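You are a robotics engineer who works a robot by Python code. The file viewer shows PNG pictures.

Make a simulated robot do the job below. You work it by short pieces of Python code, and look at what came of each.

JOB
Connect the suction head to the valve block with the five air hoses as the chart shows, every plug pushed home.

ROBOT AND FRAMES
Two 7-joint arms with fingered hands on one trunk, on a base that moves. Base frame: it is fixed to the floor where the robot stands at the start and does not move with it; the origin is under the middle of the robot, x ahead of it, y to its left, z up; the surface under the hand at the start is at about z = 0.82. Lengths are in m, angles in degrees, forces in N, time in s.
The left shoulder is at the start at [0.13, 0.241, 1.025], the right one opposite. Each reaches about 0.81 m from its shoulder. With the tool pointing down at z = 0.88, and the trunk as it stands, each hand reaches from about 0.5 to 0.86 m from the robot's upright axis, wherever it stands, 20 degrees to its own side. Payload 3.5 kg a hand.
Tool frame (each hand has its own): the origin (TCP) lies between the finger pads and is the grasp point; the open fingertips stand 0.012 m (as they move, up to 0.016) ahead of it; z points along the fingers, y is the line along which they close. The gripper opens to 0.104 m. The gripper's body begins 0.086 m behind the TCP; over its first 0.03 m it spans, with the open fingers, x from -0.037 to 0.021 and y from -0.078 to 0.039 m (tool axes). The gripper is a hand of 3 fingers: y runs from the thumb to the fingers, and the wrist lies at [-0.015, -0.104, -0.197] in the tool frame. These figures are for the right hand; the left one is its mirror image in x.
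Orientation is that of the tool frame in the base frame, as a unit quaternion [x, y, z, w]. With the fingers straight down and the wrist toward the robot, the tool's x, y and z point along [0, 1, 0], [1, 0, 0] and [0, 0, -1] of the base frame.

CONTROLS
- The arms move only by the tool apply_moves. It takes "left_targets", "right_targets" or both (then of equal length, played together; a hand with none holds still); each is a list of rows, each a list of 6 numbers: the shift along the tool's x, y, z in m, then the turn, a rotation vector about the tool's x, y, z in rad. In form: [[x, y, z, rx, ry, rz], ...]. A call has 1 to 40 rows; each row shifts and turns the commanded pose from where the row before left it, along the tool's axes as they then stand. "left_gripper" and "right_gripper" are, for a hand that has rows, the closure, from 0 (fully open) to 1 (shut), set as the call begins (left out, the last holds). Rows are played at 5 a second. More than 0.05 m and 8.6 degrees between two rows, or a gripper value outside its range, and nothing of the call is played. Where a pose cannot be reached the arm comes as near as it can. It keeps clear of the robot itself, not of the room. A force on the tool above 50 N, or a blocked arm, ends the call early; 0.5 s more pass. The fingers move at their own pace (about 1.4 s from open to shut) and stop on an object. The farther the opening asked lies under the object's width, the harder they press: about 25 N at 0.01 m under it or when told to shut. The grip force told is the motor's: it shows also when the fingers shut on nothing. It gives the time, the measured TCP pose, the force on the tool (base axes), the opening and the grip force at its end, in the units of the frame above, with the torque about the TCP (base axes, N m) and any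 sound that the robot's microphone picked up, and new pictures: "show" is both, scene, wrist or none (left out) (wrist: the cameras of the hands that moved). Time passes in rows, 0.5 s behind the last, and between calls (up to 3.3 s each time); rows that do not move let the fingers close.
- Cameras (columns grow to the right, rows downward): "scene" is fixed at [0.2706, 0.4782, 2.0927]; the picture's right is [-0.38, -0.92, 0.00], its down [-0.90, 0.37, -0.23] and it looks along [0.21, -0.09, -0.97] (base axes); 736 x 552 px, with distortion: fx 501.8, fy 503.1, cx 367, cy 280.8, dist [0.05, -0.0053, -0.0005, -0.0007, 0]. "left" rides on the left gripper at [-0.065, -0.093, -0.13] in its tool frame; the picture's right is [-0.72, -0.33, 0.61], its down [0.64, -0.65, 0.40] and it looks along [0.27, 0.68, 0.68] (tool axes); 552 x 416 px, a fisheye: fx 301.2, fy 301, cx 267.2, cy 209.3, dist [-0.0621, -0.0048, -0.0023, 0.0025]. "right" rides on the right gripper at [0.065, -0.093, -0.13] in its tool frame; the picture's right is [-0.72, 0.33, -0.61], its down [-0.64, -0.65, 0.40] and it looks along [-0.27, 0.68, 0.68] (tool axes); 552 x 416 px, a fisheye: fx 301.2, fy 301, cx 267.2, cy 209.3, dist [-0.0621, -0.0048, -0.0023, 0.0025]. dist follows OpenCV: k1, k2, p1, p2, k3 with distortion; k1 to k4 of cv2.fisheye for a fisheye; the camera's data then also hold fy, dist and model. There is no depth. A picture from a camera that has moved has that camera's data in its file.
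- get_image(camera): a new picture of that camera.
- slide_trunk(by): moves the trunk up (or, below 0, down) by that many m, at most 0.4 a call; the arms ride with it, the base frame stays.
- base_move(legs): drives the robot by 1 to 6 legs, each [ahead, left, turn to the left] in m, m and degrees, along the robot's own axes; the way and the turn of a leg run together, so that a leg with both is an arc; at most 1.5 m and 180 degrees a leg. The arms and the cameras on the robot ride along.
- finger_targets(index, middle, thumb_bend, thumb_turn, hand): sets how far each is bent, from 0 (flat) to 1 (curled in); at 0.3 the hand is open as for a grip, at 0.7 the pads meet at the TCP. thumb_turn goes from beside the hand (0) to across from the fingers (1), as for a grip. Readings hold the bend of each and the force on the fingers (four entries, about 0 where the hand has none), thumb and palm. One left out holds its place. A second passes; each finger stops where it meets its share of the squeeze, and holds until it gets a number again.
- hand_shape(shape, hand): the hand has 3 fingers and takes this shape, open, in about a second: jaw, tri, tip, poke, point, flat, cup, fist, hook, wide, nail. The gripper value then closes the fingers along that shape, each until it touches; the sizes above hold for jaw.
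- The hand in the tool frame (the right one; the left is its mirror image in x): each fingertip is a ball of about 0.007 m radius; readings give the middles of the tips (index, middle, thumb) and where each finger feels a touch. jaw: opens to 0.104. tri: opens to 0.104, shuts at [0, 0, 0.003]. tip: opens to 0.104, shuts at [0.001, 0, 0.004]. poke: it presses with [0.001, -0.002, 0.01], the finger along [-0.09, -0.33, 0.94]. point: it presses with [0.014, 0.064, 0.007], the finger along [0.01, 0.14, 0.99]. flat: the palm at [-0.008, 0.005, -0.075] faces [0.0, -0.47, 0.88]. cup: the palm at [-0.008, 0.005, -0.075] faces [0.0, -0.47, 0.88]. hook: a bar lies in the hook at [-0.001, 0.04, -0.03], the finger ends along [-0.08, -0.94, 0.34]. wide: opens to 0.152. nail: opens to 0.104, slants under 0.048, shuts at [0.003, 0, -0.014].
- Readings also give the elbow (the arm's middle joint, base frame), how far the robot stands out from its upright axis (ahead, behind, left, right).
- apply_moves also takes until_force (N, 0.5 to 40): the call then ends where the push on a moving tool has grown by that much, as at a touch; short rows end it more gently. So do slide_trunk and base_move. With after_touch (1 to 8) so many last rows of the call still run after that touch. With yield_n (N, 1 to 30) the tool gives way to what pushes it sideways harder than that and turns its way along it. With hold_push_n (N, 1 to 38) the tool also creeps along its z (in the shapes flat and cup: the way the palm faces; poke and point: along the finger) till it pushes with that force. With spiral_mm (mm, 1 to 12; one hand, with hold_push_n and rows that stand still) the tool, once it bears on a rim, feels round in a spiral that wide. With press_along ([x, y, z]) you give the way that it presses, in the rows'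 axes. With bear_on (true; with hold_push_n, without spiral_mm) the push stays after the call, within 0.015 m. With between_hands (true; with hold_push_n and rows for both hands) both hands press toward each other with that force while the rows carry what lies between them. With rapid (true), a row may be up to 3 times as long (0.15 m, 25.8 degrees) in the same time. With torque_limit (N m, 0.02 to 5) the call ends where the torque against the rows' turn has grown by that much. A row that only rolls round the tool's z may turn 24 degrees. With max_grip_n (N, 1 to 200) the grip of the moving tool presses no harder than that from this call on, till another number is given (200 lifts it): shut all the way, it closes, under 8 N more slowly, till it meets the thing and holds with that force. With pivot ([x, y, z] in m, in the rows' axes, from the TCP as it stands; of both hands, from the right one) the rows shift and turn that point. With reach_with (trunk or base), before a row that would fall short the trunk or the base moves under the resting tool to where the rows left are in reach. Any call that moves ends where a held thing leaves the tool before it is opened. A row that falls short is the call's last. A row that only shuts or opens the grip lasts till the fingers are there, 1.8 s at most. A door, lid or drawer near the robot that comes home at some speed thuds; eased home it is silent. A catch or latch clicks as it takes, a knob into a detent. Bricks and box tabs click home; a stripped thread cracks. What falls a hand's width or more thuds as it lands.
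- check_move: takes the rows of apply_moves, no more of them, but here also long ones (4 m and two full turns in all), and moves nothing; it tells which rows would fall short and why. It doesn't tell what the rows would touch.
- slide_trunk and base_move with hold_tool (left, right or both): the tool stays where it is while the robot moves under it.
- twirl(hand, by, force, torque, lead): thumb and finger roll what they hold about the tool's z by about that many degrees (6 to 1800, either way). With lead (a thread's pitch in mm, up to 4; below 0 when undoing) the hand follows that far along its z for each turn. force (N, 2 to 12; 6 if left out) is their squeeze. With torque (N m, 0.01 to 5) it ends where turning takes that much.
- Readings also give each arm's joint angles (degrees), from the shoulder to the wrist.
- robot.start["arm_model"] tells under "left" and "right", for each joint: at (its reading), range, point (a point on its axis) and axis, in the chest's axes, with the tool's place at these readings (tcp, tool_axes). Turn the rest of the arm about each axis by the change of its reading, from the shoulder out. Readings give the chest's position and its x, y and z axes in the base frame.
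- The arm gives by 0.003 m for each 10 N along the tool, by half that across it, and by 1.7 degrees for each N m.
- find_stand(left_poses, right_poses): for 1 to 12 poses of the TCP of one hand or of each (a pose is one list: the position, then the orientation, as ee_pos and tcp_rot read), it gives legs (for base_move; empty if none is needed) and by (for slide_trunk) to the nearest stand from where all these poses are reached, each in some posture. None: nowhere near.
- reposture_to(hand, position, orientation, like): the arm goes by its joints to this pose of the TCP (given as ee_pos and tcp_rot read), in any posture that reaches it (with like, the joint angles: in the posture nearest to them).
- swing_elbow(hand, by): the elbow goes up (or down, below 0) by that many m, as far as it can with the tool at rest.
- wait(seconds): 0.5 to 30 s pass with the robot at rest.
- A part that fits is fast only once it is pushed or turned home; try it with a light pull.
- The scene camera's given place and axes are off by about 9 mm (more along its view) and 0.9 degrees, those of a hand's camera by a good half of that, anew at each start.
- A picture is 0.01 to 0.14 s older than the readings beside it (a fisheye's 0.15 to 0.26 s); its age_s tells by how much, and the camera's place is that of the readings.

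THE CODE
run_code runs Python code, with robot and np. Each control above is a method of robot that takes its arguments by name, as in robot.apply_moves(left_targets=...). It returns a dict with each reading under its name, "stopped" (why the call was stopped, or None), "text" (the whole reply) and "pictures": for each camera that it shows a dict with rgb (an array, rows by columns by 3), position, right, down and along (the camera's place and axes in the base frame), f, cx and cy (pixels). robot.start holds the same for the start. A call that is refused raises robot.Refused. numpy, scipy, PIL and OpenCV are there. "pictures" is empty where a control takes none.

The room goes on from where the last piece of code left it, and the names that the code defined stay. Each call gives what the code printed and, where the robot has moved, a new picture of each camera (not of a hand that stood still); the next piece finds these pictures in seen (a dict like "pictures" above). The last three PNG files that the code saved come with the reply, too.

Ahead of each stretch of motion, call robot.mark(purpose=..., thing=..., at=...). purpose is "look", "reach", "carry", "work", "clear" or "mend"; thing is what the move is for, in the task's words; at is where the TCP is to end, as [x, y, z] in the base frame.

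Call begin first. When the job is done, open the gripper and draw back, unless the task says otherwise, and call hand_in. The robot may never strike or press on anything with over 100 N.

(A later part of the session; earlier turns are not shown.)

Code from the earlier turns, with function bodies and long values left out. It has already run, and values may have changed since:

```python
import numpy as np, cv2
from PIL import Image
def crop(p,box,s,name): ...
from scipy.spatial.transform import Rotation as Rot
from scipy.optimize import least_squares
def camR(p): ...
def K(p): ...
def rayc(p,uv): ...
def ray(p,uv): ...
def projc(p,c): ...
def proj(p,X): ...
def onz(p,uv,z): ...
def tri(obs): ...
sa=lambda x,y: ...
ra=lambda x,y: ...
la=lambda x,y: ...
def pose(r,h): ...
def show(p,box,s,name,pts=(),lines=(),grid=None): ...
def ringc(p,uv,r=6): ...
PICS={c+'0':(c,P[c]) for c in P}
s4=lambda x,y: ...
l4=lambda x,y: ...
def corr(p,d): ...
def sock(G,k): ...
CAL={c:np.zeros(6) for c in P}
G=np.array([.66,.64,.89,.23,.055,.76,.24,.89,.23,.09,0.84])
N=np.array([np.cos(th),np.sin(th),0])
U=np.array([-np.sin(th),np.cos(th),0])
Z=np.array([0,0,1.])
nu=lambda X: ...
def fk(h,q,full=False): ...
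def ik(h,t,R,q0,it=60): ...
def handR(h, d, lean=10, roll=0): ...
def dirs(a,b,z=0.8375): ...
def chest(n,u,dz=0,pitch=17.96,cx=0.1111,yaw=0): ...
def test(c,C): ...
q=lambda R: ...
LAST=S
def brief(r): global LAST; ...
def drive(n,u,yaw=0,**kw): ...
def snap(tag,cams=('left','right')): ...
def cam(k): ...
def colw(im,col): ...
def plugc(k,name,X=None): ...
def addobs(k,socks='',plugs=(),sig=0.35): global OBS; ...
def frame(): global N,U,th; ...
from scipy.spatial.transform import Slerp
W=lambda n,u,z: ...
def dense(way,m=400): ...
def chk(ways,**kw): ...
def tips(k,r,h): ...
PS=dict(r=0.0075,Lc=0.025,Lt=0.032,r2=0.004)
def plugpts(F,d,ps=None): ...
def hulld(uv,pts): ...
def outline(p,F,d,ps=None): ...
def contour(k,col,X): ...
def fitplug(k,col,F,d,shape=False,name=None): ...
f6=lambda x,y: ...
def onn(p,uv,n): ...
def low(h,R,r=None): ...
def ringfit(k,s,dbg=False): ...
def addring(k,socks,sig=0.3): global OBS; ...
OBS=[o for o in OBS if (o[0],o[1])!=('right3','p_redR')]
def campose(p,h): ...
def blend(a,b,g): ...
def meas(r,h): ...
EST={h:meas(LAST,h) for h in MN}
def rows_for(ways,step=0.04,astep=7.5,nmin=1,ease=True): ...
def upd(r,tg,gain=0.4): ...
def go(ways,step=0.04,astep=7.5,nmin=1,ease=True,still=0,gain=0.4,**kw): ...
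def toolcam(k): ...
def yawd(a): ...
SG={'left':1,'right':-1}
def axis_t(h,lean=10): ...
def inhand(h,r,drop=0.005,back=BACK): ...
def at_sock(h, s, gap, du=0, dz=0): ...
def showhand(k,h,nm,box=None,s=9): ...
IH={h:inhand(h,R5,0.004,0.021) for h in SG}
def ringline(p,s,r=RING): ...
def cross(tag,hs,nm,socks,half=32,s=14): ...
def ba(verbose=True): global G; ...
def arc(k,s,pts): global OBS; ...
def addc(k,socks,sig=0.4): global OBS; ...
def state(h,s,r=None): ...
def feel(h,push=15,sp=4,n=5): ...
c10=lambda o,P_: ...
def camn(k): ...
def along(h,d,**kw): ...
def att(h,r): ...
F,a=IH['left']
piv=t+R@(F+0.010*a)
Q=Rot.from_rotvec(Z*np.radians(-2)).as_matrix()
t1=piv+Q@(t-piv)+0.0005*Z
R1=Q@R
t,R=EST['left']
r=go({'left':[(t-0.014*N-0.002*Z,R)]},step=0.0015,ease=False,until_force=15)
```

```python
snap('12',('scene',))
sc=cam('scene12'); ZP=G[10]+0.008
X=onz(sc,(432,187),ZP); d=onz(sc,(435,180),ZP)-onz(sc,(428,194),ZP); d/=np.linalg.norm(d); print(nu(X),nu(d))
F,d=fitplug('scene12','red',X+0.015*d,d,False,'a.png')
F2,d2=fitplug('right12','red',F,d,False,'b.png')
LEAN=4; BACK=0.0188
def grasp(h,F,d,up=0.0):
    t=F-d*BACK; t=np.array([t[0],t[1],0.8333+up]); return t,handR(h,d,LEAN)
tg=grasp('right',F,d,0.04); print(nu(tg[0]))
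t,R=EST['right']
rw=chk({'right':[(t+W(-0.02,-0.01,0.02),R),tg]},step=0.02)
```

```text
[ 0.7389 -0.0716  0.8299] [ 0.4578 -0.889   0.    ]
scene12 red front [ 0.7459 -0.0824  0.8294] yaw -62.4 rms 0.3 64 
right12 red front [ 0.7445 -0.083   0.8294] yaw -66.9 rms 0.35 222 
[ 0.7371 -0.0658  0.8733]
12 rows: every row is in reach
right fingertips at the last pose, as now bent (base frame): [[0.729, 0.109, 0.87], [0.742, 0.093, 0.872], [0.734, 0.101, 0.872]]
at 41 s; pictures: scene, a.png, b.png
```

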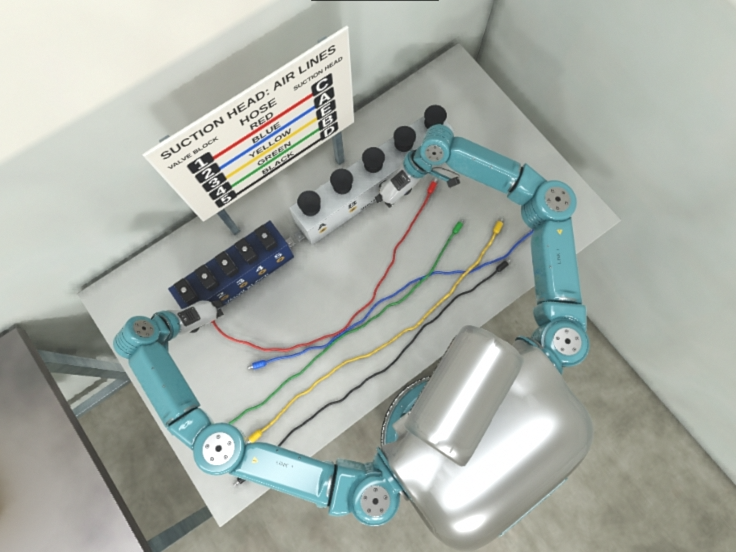

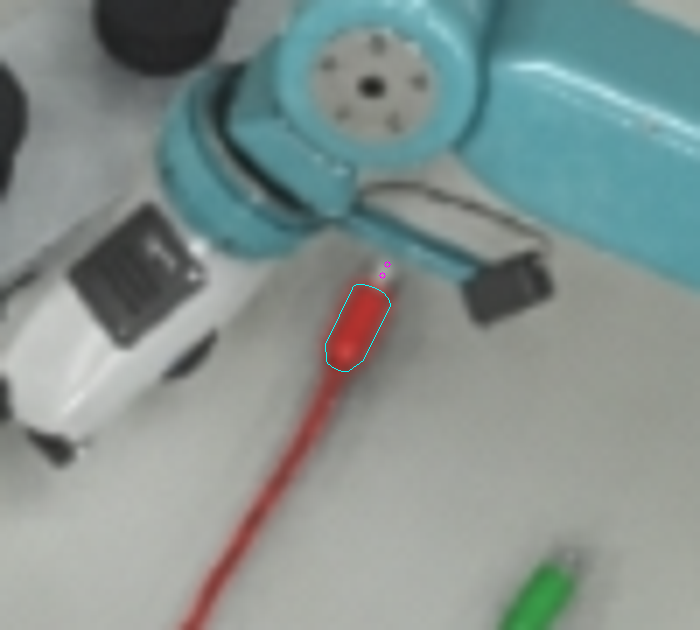

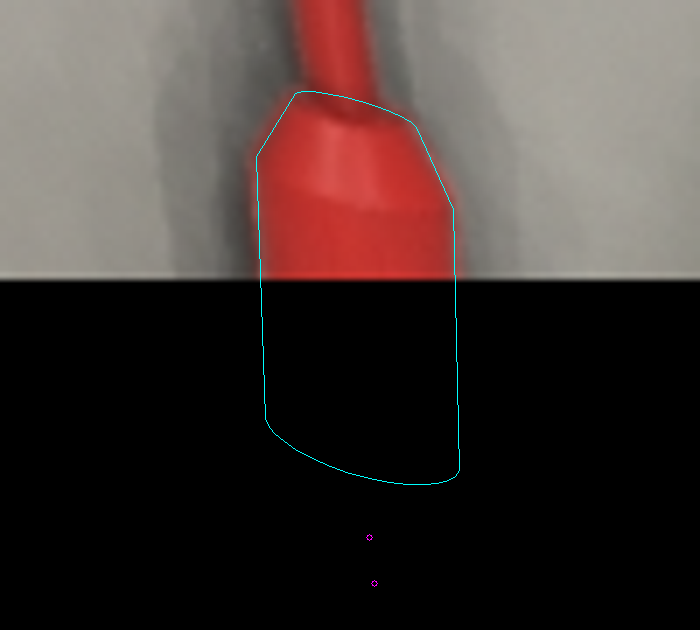

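```python
def rows_for(ways,step=0.04,astep=7.5,nmin=1,ease=True,hold={}):
    D={};n=nmin
    for h,w in ways.items():
        T,Rs=dense([EST[h]]+list(w))
        c=np.r_[0,np.cumsum(np.maximum(np.linalg.norm(np.diff(T,axis=0),axis=1)/step,np.degrees((Rs[:-1].inv()*Rs[1:]).magnitude())/astep)+1e-9)]
        D[h]=(T,Rs,c); n=max(n,int(np.ceil(c[-1]))+(2 if ease and c[-1]>2 else 0)+hold.get(h,0))
    out={}
    for h,(T,Rs,c) in D.items():
        m=n-hold.get(h,0); v=np.ones(m)
        if ease and m>4: v[[0,-1]]=0.35; v[[1,-2]]=0.75
        f=np.r_[0,np.cumsum(v)]/v.sum()
        x=np.clip(f*c[-1],0,c[-1]); t=np.array([np.interp(x,c,T[:,i]) for i in range(3)]).T; R=Slerp(c,Rs)(x)
        out[h+'_targets']=[[0.]*6]*hold.get(h,0)+[[*map(float,R[i].inv().apply(t[i+1]-t[i])),*map(float,(R[i].inv()*R[i+1]).as_rotvec())] for i in range(m)]
    return out
def go(ways,step=0.04,astep=7.5,nmin=1,ease=True,still=0,gain=0.4,hold={},**kw):
    rw=rows_for(ways,step,astep,nmin,ease,hold)
    for k in rw: rw[k]+=[[0.]*6]*still
    r=brief(robot.apply_moves(**rw,**kw)); upd(r,{h:w[-1] for h,w in ways.items()},gain); return r
tl,Rl=EST['left']; dR=yawd(-64); FR=(F+F2)/2
tg=grasp('right',FR,dR,0.03)
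robot.mark(purpose='mend',thing='fallen red plug',at=tg[0].tolist())
t,R=EST['right']
r=go({'left':[(tl+W(-0.008,0,0.03),Rl),(W(0.745,0.585,0.93),handR('left',N,10))],'right':[(t+W(-0.022,-0.015,0.015),R),tg]},step=0.02,hold={'left':3},left_gripper=0.62,right_gripper=0.64)
snap('13',('scene','left','right')); R13=r
F,d=fitplug('right13','red',FR,dR,False,'a.png')
p=cam('left13'); uv=proj(p,sock(G,'1')).astype(int); show(p,(uv[0]-60,uv[1]-70,uv[0]+70,uv[1]+40),8,'b.png',[],[ringline(p,'1'),outline(p,sock(G,'1'),N)])
```

```text
t 44.4 stopped: None | base [0.0587, 0.2707, 13.3] trunk [-0.128, 0.626]
  left nuz [0.742  0.5862 0.9269] F [0.3 0.9 0.7] w 0.0372 g 0.2 q [-54, 129, 76, 63, 135, -82, -84] elb [0.45 0.71 1.09]
  right nuz [ 0.7373 -0.0636  0.8633] F [-0.2 -0.6  0.3] w 0.0363 g 0.0 q [112, 66, -89, 101, 82, -58, 11] elb [ 0.4  -0.25  1.04]
  > left joints allow a turn about the tool's z of: [30.0, -200.0]
  > right joints allow a turn about the tool's z of: [180.0, -100.0]
  err left [-3.5  0.5 -3.2] [ 0.28  0.41 -0.52] ff [0.0, 0.1, 0.0, 0.0, 0.1, 0.0]
  err right [-0.2  2.1 -0.7] [-0.09 -0.14  0.04] ff [0.0, 0.0, 0.0, 0.0, 0.0, 0.0]
right13 red front [ 0.7445 -0.0834  0.8294] yaw -64.9 rms 0.37 159
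at 44 s; pictures: scene, right, left, a.png, b.png
```

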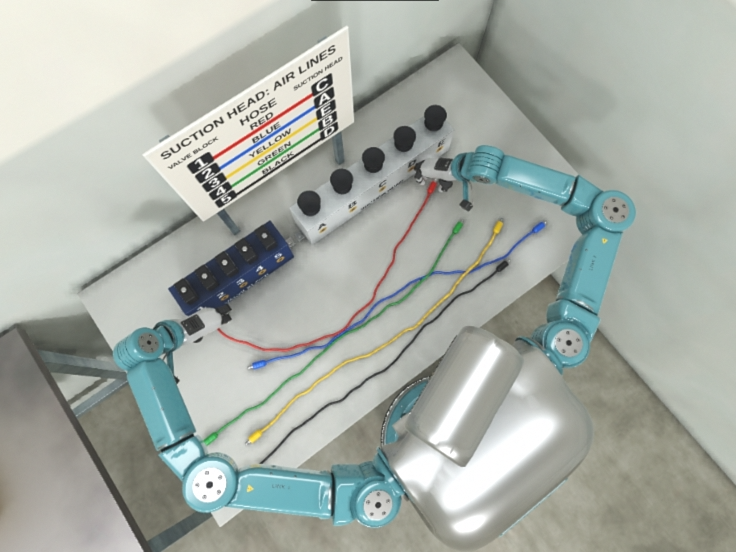

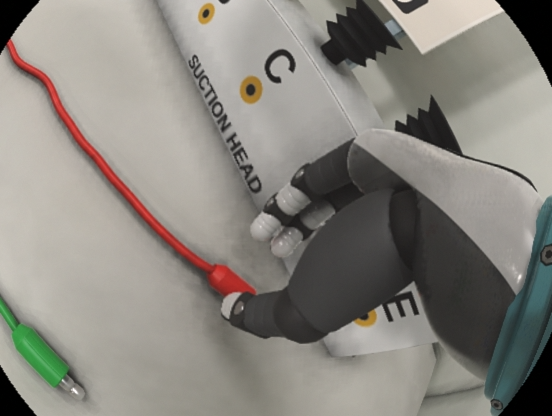

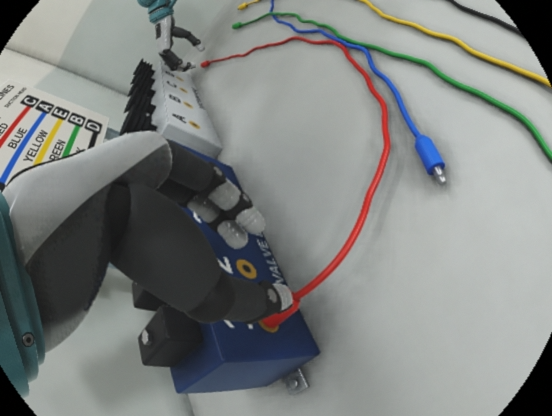

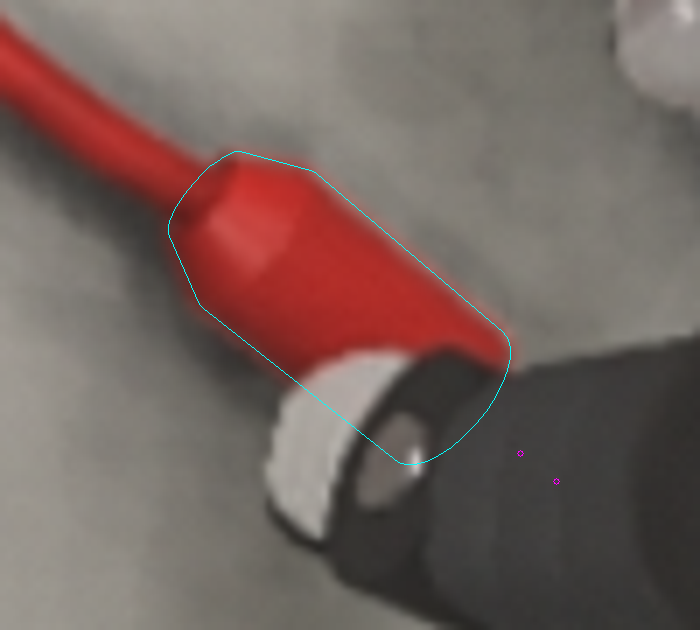

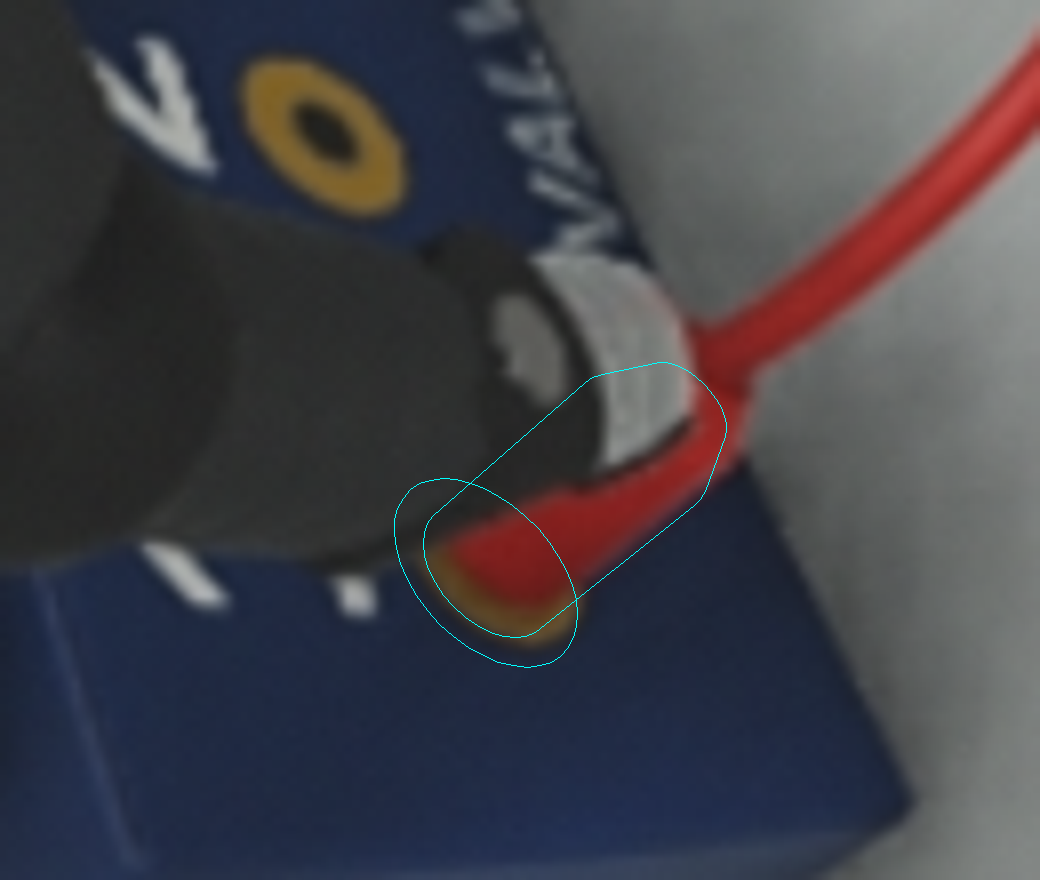

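```python
addring('right13','BC'); addring('left13','2'); addc('left13','AB')
ba(); frame()
for k in '125ACE': print(k,nu(sock(G,k)))
def fitplug2(k,col,F,d,name=None):
    global cam
    c0=cam; cam=lambda k:corr(PICS[k][1],CAL[PICS[k][0]])
    try: return fitplug(k,col,F,d,False,name)
    finally: cam=c0
F,d=fitplug('right13','red',FR,dR)
print('tcp by camera',nu(campose(PICS['right13'][1],'right')[0]),'est',nu(EST['right'][0]))
```

```text
right13 B [-7.79  1.22 10.8 ] 164 0.07
right13 C [-3.6  -0.12 10.79] 217 0.13
left13 2 [-3.67 -1.93 11.29] 164 0.13
left13 A [-0.2 -1.6]
left13 B [-0.  -1.1]
cost 56.95113568709795 n 418
scene [-0.4665 -3.8363 12.9982] [ 0.8999 -0.1766  0.9381]
right [1.7551 1.8061 6.8086] [-0.1665  0.2878 -0.302 ]
left [ 8.7269  4.8534 -2.9542] [-0.2128  0.2366  0.1821]
G [0.6737 0.6478 0.8697 0.2268 0.055  0.7705 0.2289 0.8697 0.2263 0.0945 0.8219] 
sd [0.0004 0.0005 0.0006 0.0015 0.0001 0.0005 0.0005 0.0006 0.0015 0.0001 0.0007] yaws [12.9937 12.9645]
[('scene0', 'kn', [-1.2, -0.1]), ('right0', 't_hfl', [-0.4, -1.2]), ('right0', 'kn', [-0.3, 2.2]), ('right0', 'kn', [1.0, -0.5]), ('right0', 'kn', [3.9, 0.6]), ('left0', 'kn', [1.0, -1.9]), ('left0', 'kn', [-1.5, -3.4]), ('left2', 'kn', [-0.2, -4.3]), ('right2', 'kn', [2.8, 0.2]), ('right6', 'C', [-1.1, -0.2]), ('right13', 'B', [-1.2, -0.4])]
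{'right0': [0.4, 0.3, 0.2], 'left0': [0.2, 0.0, 0.4], 'left1': [0.3, -0.0, 0.1], 'right1': [0.4, 0.2, 0.6], 'left2': [-0.0, -0.3, 0.1], 'right2': [0.6, -0.2, 0.2], 'left3': [-1.2, 0.2, -0.5], 'left6': [0.3, 0.1, 0.0], 'right6': [-1.2, 0.2, 0.0], 'left7': [0.4, 0.1, -0.1], 'left8': [-0.1, -0.2, -0.0], 'right8': [0.2, -0.1, 0.1], 'left13': [-0.2, 1.3, -0.2], 'right13': [-0.7, -0.6, -2.1]}
1 [0.8019 0.59   0.8697]
2 [0.8019 0.535  0.8697]
5 [0.802  0.37   0.8697]
A [0.8023 0.2391 0.8697]
C [0.8022 0.05   0.8697]
E [ 0.8022 -0.139   0.8697]
right13 red front [ 0.7442 -0.0832  0.8294] yaw -64.7 rms 0.36 160 
tcp by camera [ 0.7362 -0.0638  0.8619] est [ 0.7369 -0.065   0.863 ]
at 44 s; pictures: none, as the robot has not moved
```

```python
def rel_target(h,k,F,d,z):
    tc=campose(PICS[k][1],h)[0]; t=F-d*BACK+(EST[h][0]-tc)*0.6; t[2]=z; return t,handR(h,d,LEAN)
tg=rel_target('right','right13',F,d,0.8345); print(nu(tg[0]))
robot.mark(purpose='mend',thing='fallen red plug',at=tg[0].tolist())
r=go({'right':[tg]},step=0.01,until_force=4)
snap('14',('right',)); R14=r
def tool_fit(k,h,col,drop,F=None,name=None):
    # plug lying level, its axis 'drop' under the TCP: fit in the tool frame
    p=toolcam(k); Rl=handR(h,[1,0,0],LEAN)   # level frame: x along the nose
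    q=dict(p); q['position']=Rl@p['position']; q['right'],q['down'],q['along']=(Rl@camR(p)).T
    global cam; c0=cam; cam=lambda k:q
    try: c=contour(k,col,np.array([0.003,0,-drop]))
    finally: cam=c0
    x=np.array([BACK,0,0.]); un=lambda x:(np.array([x[0],x[1],-drop]),np.array([np.cos(x[2]),np.sin(x[2]),0]))
    f=lambda x,c:hulld(proj(q,plugpts(*un(x))),c)
    for thr in(9,5,2.5,1.2):
        cc=c[np.abs(f(x,c))<thr]; x=least_squares(f,x,args=(cc,),x_scale=[.001,.001,.05],loss='soft_l1',f_scale=.4).x
    print(k,'back %.1f side %.1f yaw %.1f'%(x[0]*1e3,x[1]*1e3,np.degrees(x[2])),f(x,cc).std().round(2),len(cc))
    r=LAST; tp=[[*proj(p,np.array(ff)),11] for ff in r[h+'_fingertips']]
    im=show(q,(205,205,315,315),6,name,tp,[outline(q,*un(x))],grid=10)
    return x,im
x,_=tool_fit('right14','right','red',0.0046,name='a.png')
```

```text
[ 0.7366 -0.0669  0.8345]
t 46.0 stopped: None | base [0.0587, 0.2707, 13.3] trunk [-0.128, 0.626]
  left nuz [0.742  0.5862 0.9269] F [-0.3 -0.1  0.1] w 0.0372 g 0.0 q [-54, 129, 76, 63, 135, -82, -84] elb [0.45 0.71 1.09]
  right nuz [ 0.7356 -0.0656  0.8346] F [-0.9 -0.6 -0.7] w 0.0363 g 0.0 q [110, 66, -92, 101, 80, -54, 12] elb [ 0.4  -0.25  1.03]
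  > right joints allow a turn about the tool's z of: [190.0, -110.0]
  err right [-0.5  0.9 -0.8] [-0.12 -0.22  0.25] ff [0.0, 0.0, 0.0, 0.0, 0.0, 0.1]
right14 back 17.2 side 0.7 yaw 0.5 0.3 221
at 46 s; pictures: scene, right, a.png
```

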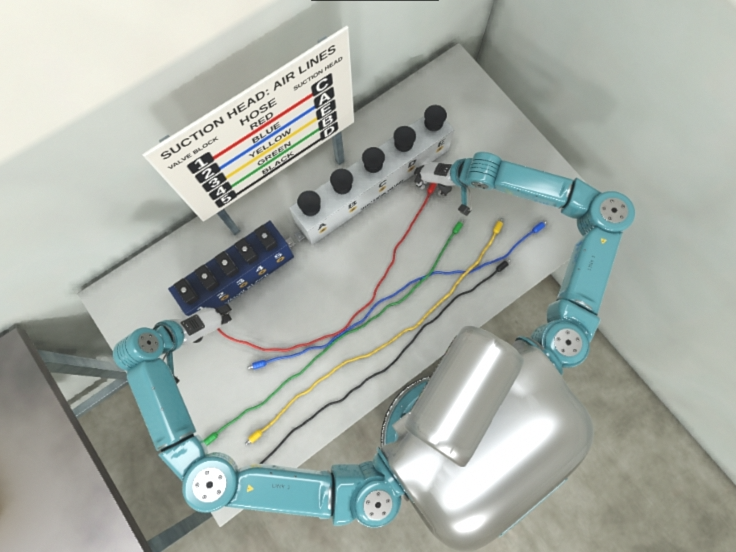

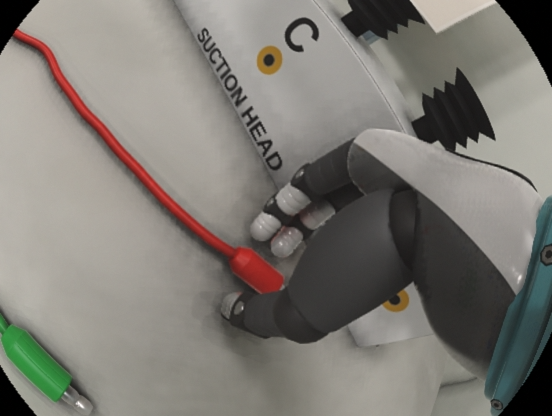

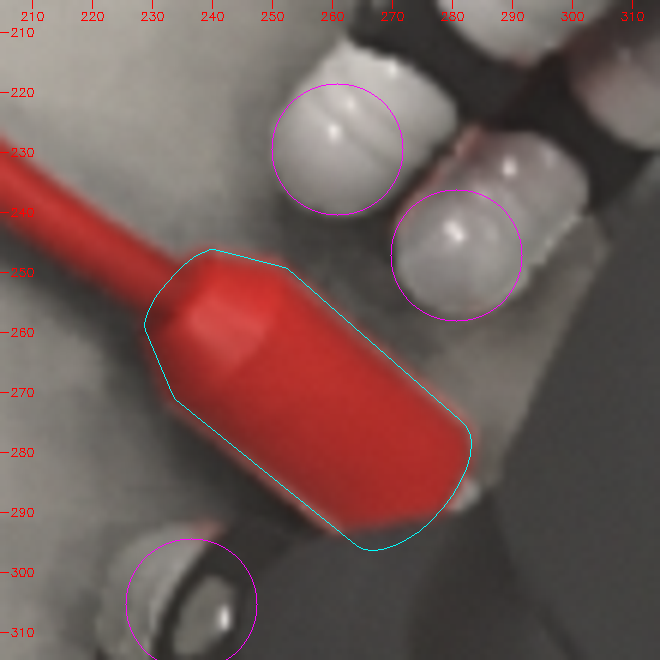

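```python
t,R=EST['right']
r=go({'right':[(t-d*0.0017-0.0025*Z,R)]},nmin=2,until_force=3,gain=0.2)
snap('15',('right',)); x,a=tool_fit('right15','right','red',0.0036)
r=brief(robot.apply_moves(right_targets=[[0.]*6],right_gripper=1)); R16=r
print(r['right_fingertips'],r['right_touch'],r['right_finger forces'])
snap('16',('right',))
IH['right']=(axis_t('right',LEAN)*x[0]+np.array([0,-0.0005,0.0036]),axis_t('right',LEAN))
Image.fromarray(np.hstack([a,showhand('right16','right',None,(205,205,315,315),6)])).save('a.png')
```

```text
t 46.8 stopped: None | base [0.0587, 0.2707, 13.3] trunk [-0.128, 0.626]
  left nuz [0.7419 0.5862 0.9269] F [0.3 0.1 0.2] w 0.0372 g 0.1 q [-54, 129, 76, 63, 135, -82, -84] elb [0.45 0.71 1.09]
  right nuz [ 0.7369 -0.0662  0.8324] F [-0.4 -0.7  1.9] w 0.0363 g 0.1 q [110, 66, -92, 102, 79, -54, 13] elb [ 0.4  -0.25  1.03]
  > right joints allow a turn about the tool's z of: [190.0, -110.0]
  err right [ 0.6 -1.1  0.8] [-0.03 -0.07  0.16] ff [1.7, 0.0, 0.0, 0.1, 0.0, 0.0]
right15 back 19.9 side 3.2 yaw 1.1 0.35 217
t 48.4 stopped: None | base [0.0587, 0.2707, 13.3] trunk [-0.128, 0.626]
  left nuz [0.7419 0.5861 0.9269] F [0.2 0.4 0.8] w 0.0372 g 0.2 q [-54, 129, 76, 63, 135, -82, -84] elb [0.45 0.71 1.09]
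  right nuz [ 0.737  -0.0658  0.8325] F [-0.1 -0.9  1.8] w 0.0127 g 25.2 q [110, 66, -92, 102, 79, -54, 13] elb [ 0.4  -0.25  1.03]
  > right joints allow a turn about the tool's z of: [190.0, -110.0]
[[0.0068, 0.012, 0.0039], [-0.0117, 0.0122, 0.0031], [-0.0003, -0.0145, 0.0028]] [[0.0059, 0.0086, 0.0048], [-0.0113, 0.0078, 0.0033], [0.0004, -0.0092, 0.0027]] [14.2, 6.2, 0.0, 0.0, 18.6, 0.0]
at 48 s; pictures: scene, right, a.png
```

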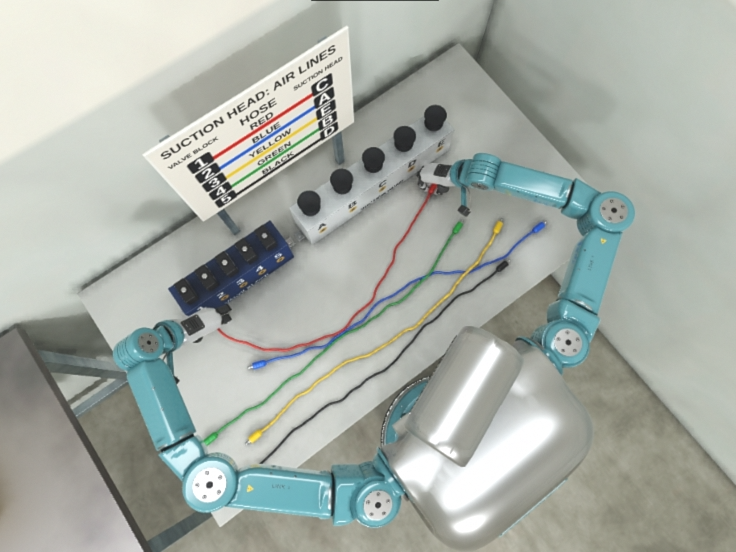

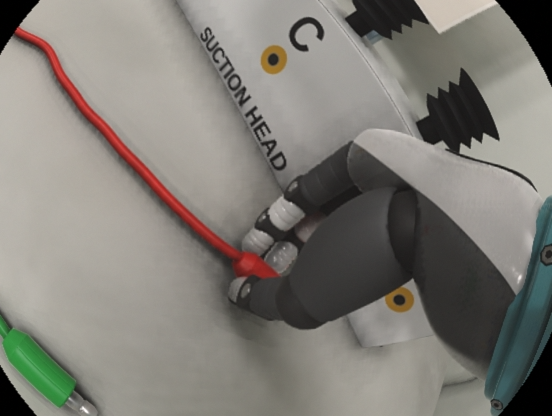

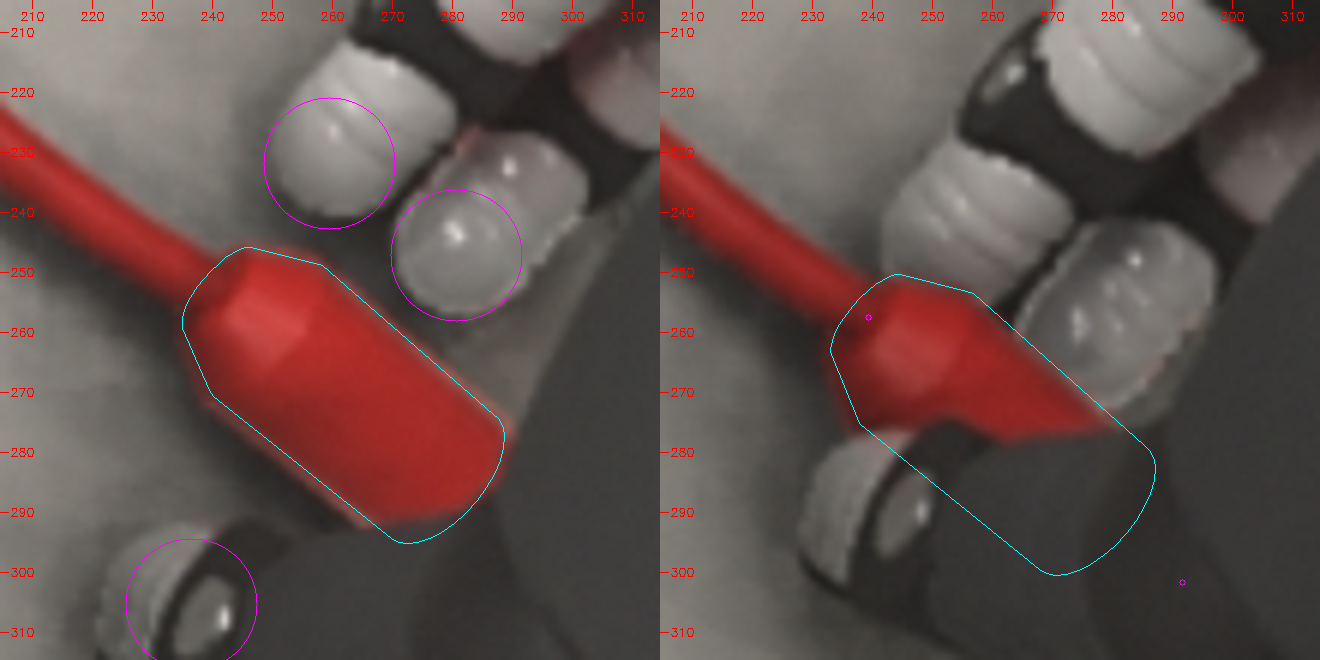

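```python
def at_sock(h,s,gap,du=0,dz=0):
    F,a=IH[h]; R=handR(h,N,LEAN); v=R@a; R=Rot.from_rotvec(np.cross(v,N)).as_matrix()@R
    return sock(G,s)-gap*N+du*U+dz*Z-R@F,R
def inhand0(h,back=0.0192,y=-0.001,drop=0.0028):
    a=axis_t(h,LEAN); dn=np.array([-SG[h]*a[2],0,abs(a[0])]); return a*back+dn*drop+np.array([0,y,0]),a
IH['right']=inhand0('right')
t,R=EST['right']
ways={'right':[(t+W(-0.003,0.002,0.02),R),(W(0.735,0.02,0.885),handR('right',yawd(-14),LEAN)),at_sock('right','C',0.024)]}
rw=chk({'right':ways['right']+[at_sock('right','C',-0.02)]},step=0.02)
robot.mark(purpose='carry',thing='red plug to suction head port C',at=ways['right'][-1][0].tolist())
r=go(ways,step=0.02); R17=r
snap('17',('left','right')); print(r['right_fingertips'],r['right_touch'])
cross('17',['right'],'a.png',dict(left='1',right='C'),24,14)
p=cam('right17'); b=show(p,(225,235,325,335),7,None,[],[ringline(p,'C')])
Image.fromarray(np.hstack([showhand('right17','right',None,(225,235,325,335),7),b])).save('b.png')
```

```text
15 rows: every row is in reach
right fingertips at the last pose, as now bent (base frame): [[0.762, 0.24, 0.868], [0.779, 0.244, 0.87], [0.774, 0.216, 0.869]]
t 51.3 stopped: None | base [0.0587, 0.2707, 13.3] trunk [-0.128, 0.626]
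  left nuz [0.742  0.5861 0.927 ] F [-0.4  0.1 -0.5] w 0.0372 g 0.1 q [-53, 129, 76, 63, 135, -82, -84] elb [0.45 0.71 1.09]
  right nuz [0.758  0.0503 0.8721] F [ 0.6 -0.4 -0.7] w 0.0059 g 17.1 q [108, 39, -81, 67, 118, -78, -65] elb [ 0.5  -0.15  1.03]
  > right joints allow a turn about the tool's z of: [220.0, -40.0]
  err right [-1.  -0.2 -0.3] [ 0.08 -0.01  0.  ] ff [11.7, 7.6, 0.0, 0.0, 17.7, 0.0]
[[0.0062, 0.0093, 0.0037], [-0.0113, 0.0105, 0.0038], [0.0001, -0.0132, 0.0036]] [[0.0053, 0.0077, 0.004], [-0.0099, 0.0065, 0.0056], [-0.0004, -0.0083, 0.0042]]
at 51 s; pictures: scene, right, a.png, b.png
```

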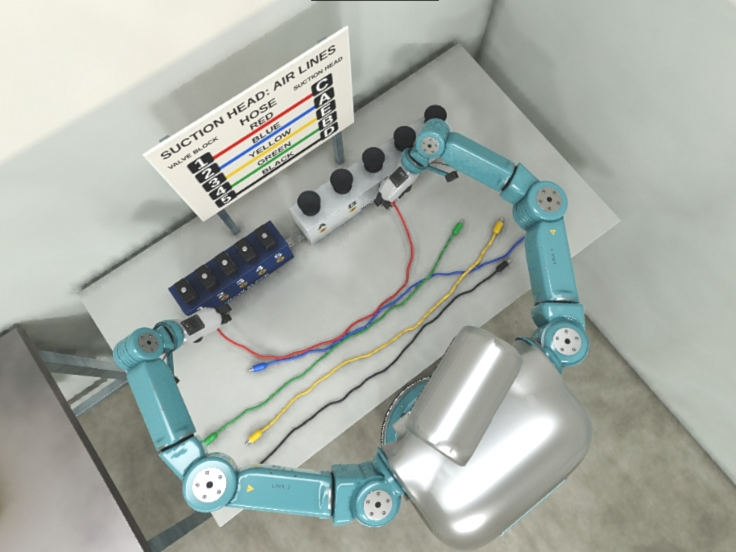

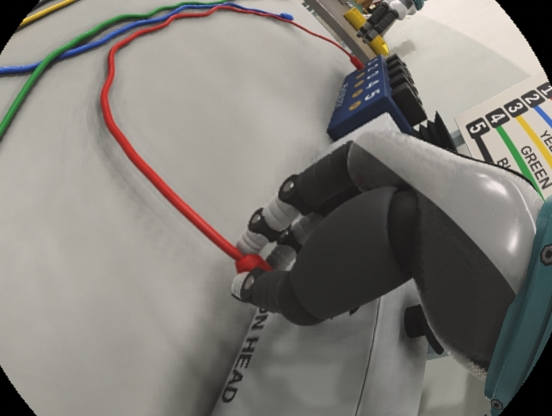

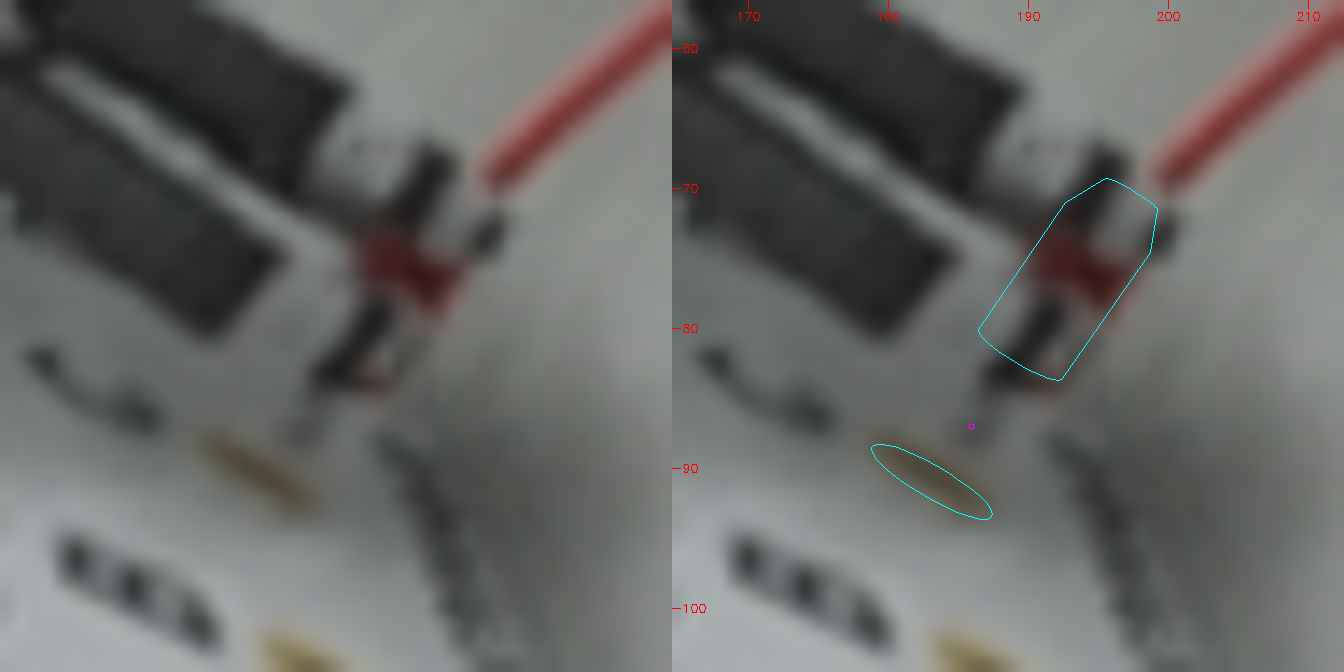

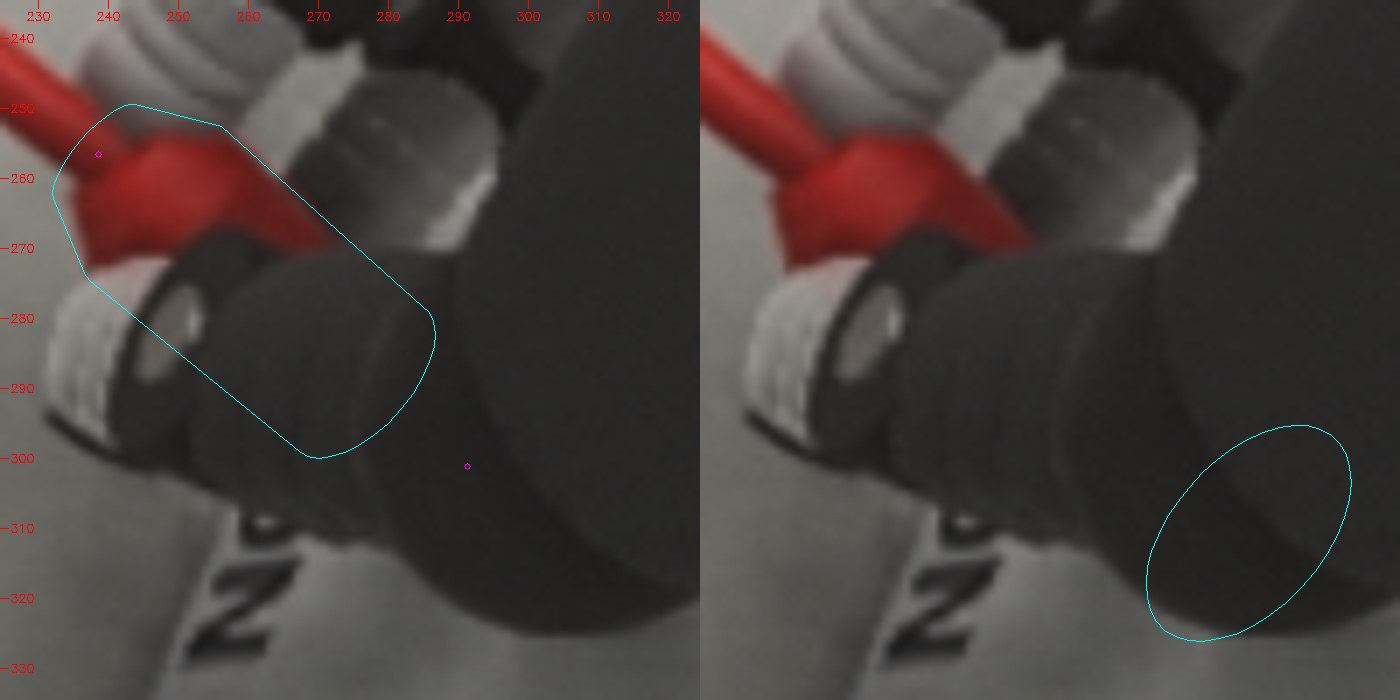

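```python
from scipy.ndimage import map_coordinates, gaussian_filter
def edgepts(p,col,L,half=3.5,minstep=14):
    im=p['rgb'].astype(float)
    w=colw(im,col) if col[:3]!='blk' else -im.mean(-1)
    if col[:3]!='blk': w=w/(im.max(-1)+25)*120
    w=gaussian_filter(w,0.6); out=[]; c=L[:-1].mean(0)
    d=np.r_[0,np.cumsum(np.linalg.norm(np.diff(L,axis=0),axis=1))]; s=np.arange(0,d[-1],1.0)
    Q=np.c_[np.interp(s,d,L[:,0]),np.interp(s,d,L[:,1])]; T=np.roll(Q,-1,0)-np.roll(Q,1,0); ts=np.arange(-half-2,half+2.01,0.25)
    for q,t in zip(Q,T):
        n=np.array([t[1],-t[0]]); n/=np.linalg.norm(n)+1e-9; n*=np.sign(n@(q-c))
        v=map_coordinates(w,[q[1]+ts*n[1],q[0]+ts*n[0]],order=1); g=-np.gradient(v,0.25); m=np.abs(ts)<=half; i=np.argmax(np.where(m,g,-99))
        lo,hi=max(i-8,0),min(i+9,len(ts))
        if v[lo]-v[hi-1]>minstep and abs(ts[i])<half:
            gg=np.clip(g[lo:hi]-0.3*g[i],0,None); out.append(q+n*(gg*ts[lo:hi]).sum()/gg.sum())
    return np.array(out)
def mk(h,x):
    # x: back, side(y), drop of the front; yaw toward +y, pitch nose down
    a0=axis_t(h,LEAN); dn=np.array([-SG[h]*a0[2],0,abs(a0[0])]); y=np.array([0,1.,0])
    a=a0+np.tan(x[3])*y+np.tan(x[4])*dn; a/=np.linalg.norm(a)
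    return a*x[0]+y*x[1]+dn*x[2],a
VIS={'right':lambda c:(c[:,1]<269.5+0.0*c[:,0]),'left':lambda c:(c[:,1]<258)}
def fithand(tag,h,col,x0,sd,nose=None,ringuv=None,s=None,vis=None,nm='a.png'):
    k=h+tag; p=toolcam(k); x=np.array(x0,float); x0=x.copy(); sd=np.array(sd); o='left' if h=='right' else 'right'
    if nose is not None:
        q=cam(o+tag); t,R=EST[h]; off=np.array(ringuv)-proj(q,sock(G,s))
    for half in(5,3,2):
        F,a=mk(h,x); c=edgepts(p,col,outline(p,F,a),half); c=c[(vis or VIS[h])(c)]
        rear=proj(p,F-a*(PS['Lt']+0.003)); c=c[np.linalg.norm(c-rear,axis=1)>8.5]
        def f(x):
            F,a=mk(h,x); r=[hulld(proj(p,plugpts(F,a)),c)/0.7,(x-x0)/sd]
            if nose is not None: r.append((proj(q,t+R@(F+0.0125*a))+off-nose)/0.35)
            return np.concatenate(r)
        sol=least_squares(f,x,x_scale=sd,loss='soft_l1',f_scale=1.0); x=sol.x
    F,a=mk(h,x); print(k,'back %.1f y %.1f drop %.1f yaw %.1f pitch %.1f'%(*(x[:3]*1e3),*np.degrees(x[3:])),'n',len(c),'res',(sol.fun[:len(c)]*0.7).std().round(2),sol.fun[len(c):].round(1),'tip',((F+0.014*a)*1e3).round(1))
    im=show(p,(222,228,302,308),9,nm,[(*u,0.15) for u in c],[outline(p,F,a)],grid=10)
    return F,a,im
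def ringuv(k,s):
    global OBS; o=OBS; addc(k,s); uv=OBS[-1][2]; OBS=o; return uv
ru=ringuv('left17','C'); print(ru)
PS.update(r2=0.0046)
_,_,a=fithand('16','right','red',[0.0192,-0.001,0.0028,0,0],[.003,.001,.0007,.1,.01],vis=lambda c:c[:,1]<274.5,nm=None)
F,ax,b=fithand('17','right','red',[0.021,-0.0015,0.003,-0.08,0.03],[.003,.001,.001,.12,.08],np.array([186.4,87.3]),ru,'C',nm=None)
Image.fromarray(np.hstack([a,b])).save('a.png')
show(cam('left17'),(172,68,204,100),30,'b.png',[ru,(186.4,87.3)],grid=2)
```

```text
left17 C [-0.1 -0.7]
[183.0197  90.2267]
right16 back 18.2 y -1.9 drop 2.6 yaw 1.5 pitch 0.0 n 62 res 0.4 [-0.3 -0.9 -0.3  0.3  0.1] tip [-32.   -1.    4.8]
right17 back 21.0 y -1.0 drop 3.0 yaw 3.0 pitch 3.5 n 39 res 0.27 [ 0.   0.5 -0.   1.1  0.4  0.2 -0.5] tip [-34.5   0.8   7.5]
at 51 s; pictures: a.png, b.png
```

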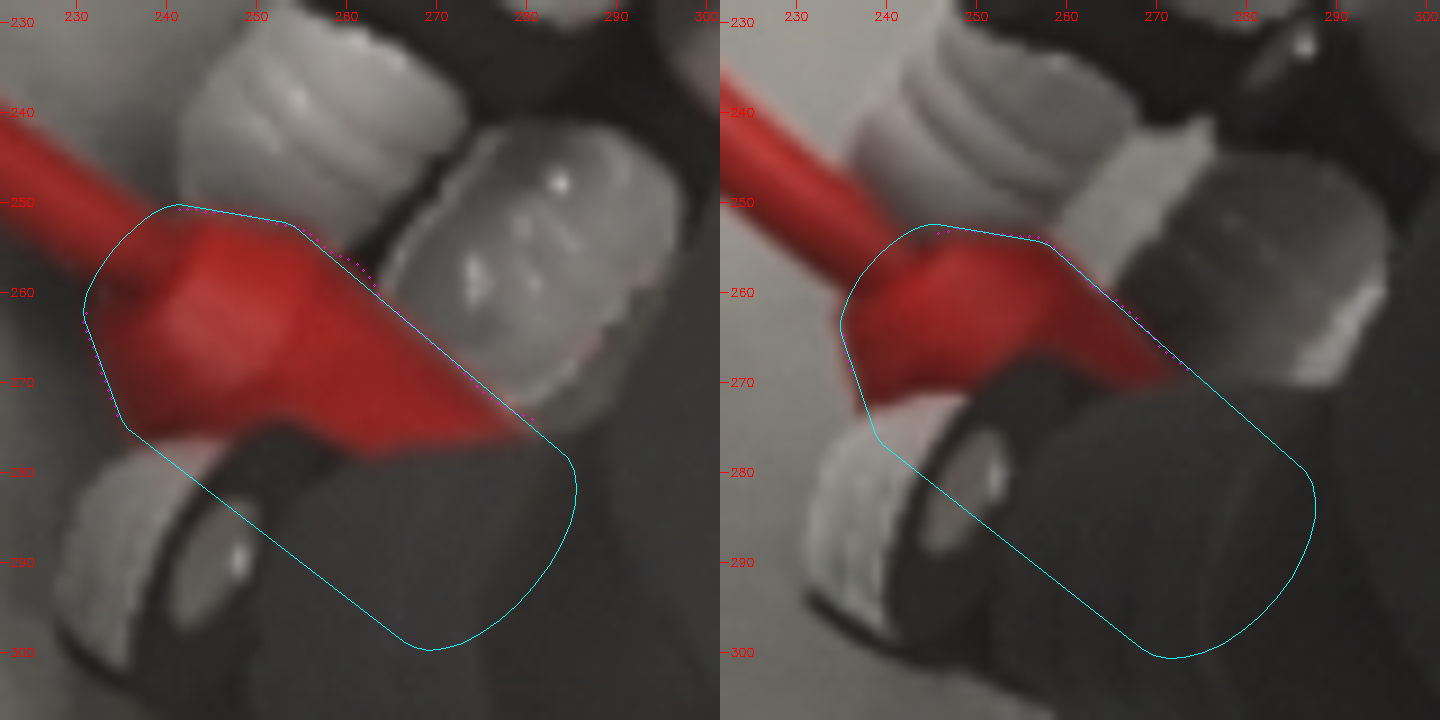

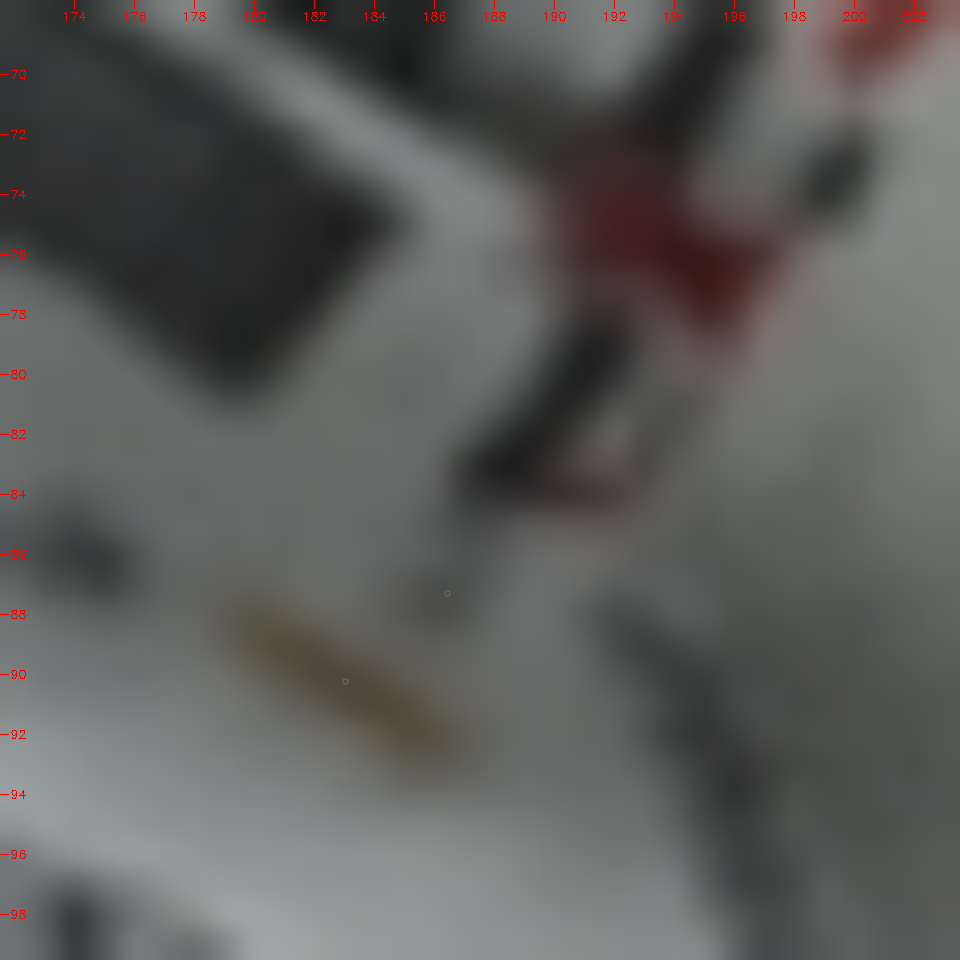

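```python
def edgepts(p,col,L,half=3.5,minstep=12):
    im=p['rgb'].astype(float)
    w=colw(im,col) if col[:3]!='blk' else -im.mean(-1)
    w=gaussian_filter(w,0.5); out=[]; c=L[:-1].mean(0)
    d=np.r_[0,np.cumsum(np.linalg.norm(np.diff(L,axis=0),axis=1))]; s=np.arange(0,d[-1],1.0)
    Q=np.c_[np.interp(s,d,L[:,0]),np.interp(s,d,L[:,1])]; T=np.roll(Q,-1,0)-np.roll(Q,1,0); ts=np.arange(-half-2,half+2.01,0.25)
    for q,t in zip(Q,T):
        n=np.array([t[1],-t[0]]); n/=np.linalg.norm(n)+1e-9; n*=np.sign(n@(q-c))
        v=map_coordinates(w,[q[1]+ts*n[1],q[0]+ts*n[0]],order=3); g=-np.gradient(v,0.25); m=np.abs(ts)<=half; i=np.argmax(np.where(m,g,-99))
        lo,hi=max(i-8,0),min(i+9,len(ts))
        if v[lo]-v[hi-1]>minstep and abs(ts[i])<half:
            gg=np.clip(g[lo:hi]-0.3*g[i],0,None); out.append(q+n*(gg*ts[lo:hi]).sum()/gg.sum())
    return np.array(out)
_,_,a=fithand('16','right','red',[0.0192,-0.001,0.0028,0,0],[.003,.001,.0007,.1,.01],vis=lambda c:c[:,1]<274,nm=None)
F,ax,b=fithand('17','right','red',[0.021,-0.0015,0.003,-0.03,0.03],[.003,.001,.001,.12,.08],np.array([186.0,87.0]),ru,'C',vis=lambda c:c[:,1]<268.5,nm=None)
Image.fromarray(np.hstack([a,b])).save('a.png')
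for tg_,v in(('5',257),('7',257),('8',259),('9',257),('10',255)):
    L0=LEAN; LEAN=10; fithand(tg_,'left','red',[0.021,0.0003,0.0045,0,0],[.003,.001,.0007,.12,.01],vis=lambda c:c[:,1]<v,nm=None); LEAN=L0
```

```text
right16 back 18.8 y -1.9 drop 2.8 yaw 1.4 pitch 0.0 n 59 res 0.22 [-0.1 -0.9  0.   0.2  0. ] tip [-32.5  -1.1   5.1]
right17 back 21.1 y -1.4 drop 2.7 yaw 1.8 pitch 2.6 n 37 res 0.39 [ 0.   0.1 -0.3  0.5  0.2  0.3 -0.2] tip [-34.7  -0.3   6.8]
left5 back 19.9 y 0.3 drop 4.5 yaw -4.1 pitch 0.0 n 34 res 0.15 [-0.4 -0.  -0.  -0.6  0. ] tip [32.5 -2.1 10.3]
left7 back 20.5 y 0.1 drop 4.6 yaw -5.6 pitch 0.0 n 34 res 0.15 [-0.2 -0.2  0.1 -0.8  0. ] tip [33.  -3.2 10.5]
left8 back 21.5 y -0.9 drop 4.8 yaw 0.9 pitch -0.0 n 31 res 0.12 [ 0.2 -1.2  0.4  0.1 -0.1] tip [34.1 -0.3 10.8]
left9 back 20.6 y -0.7 drop 4.8 yaw 1.0 pitch -0.0 n 30 res 0.17 [-0.1 -1.   0.5  0.1 -0. ] tip [33.2 -0.1 10.7]
left10 back 19.4 y -0.3 drop 4.9 yaw 0.2 pitch -0.1 n 30 res 0.29 [-0.5 -0.6  0.5  0.  -0.1] tip [32.1 -0.2 10.6]
at 51 s; pictures: a.png
```

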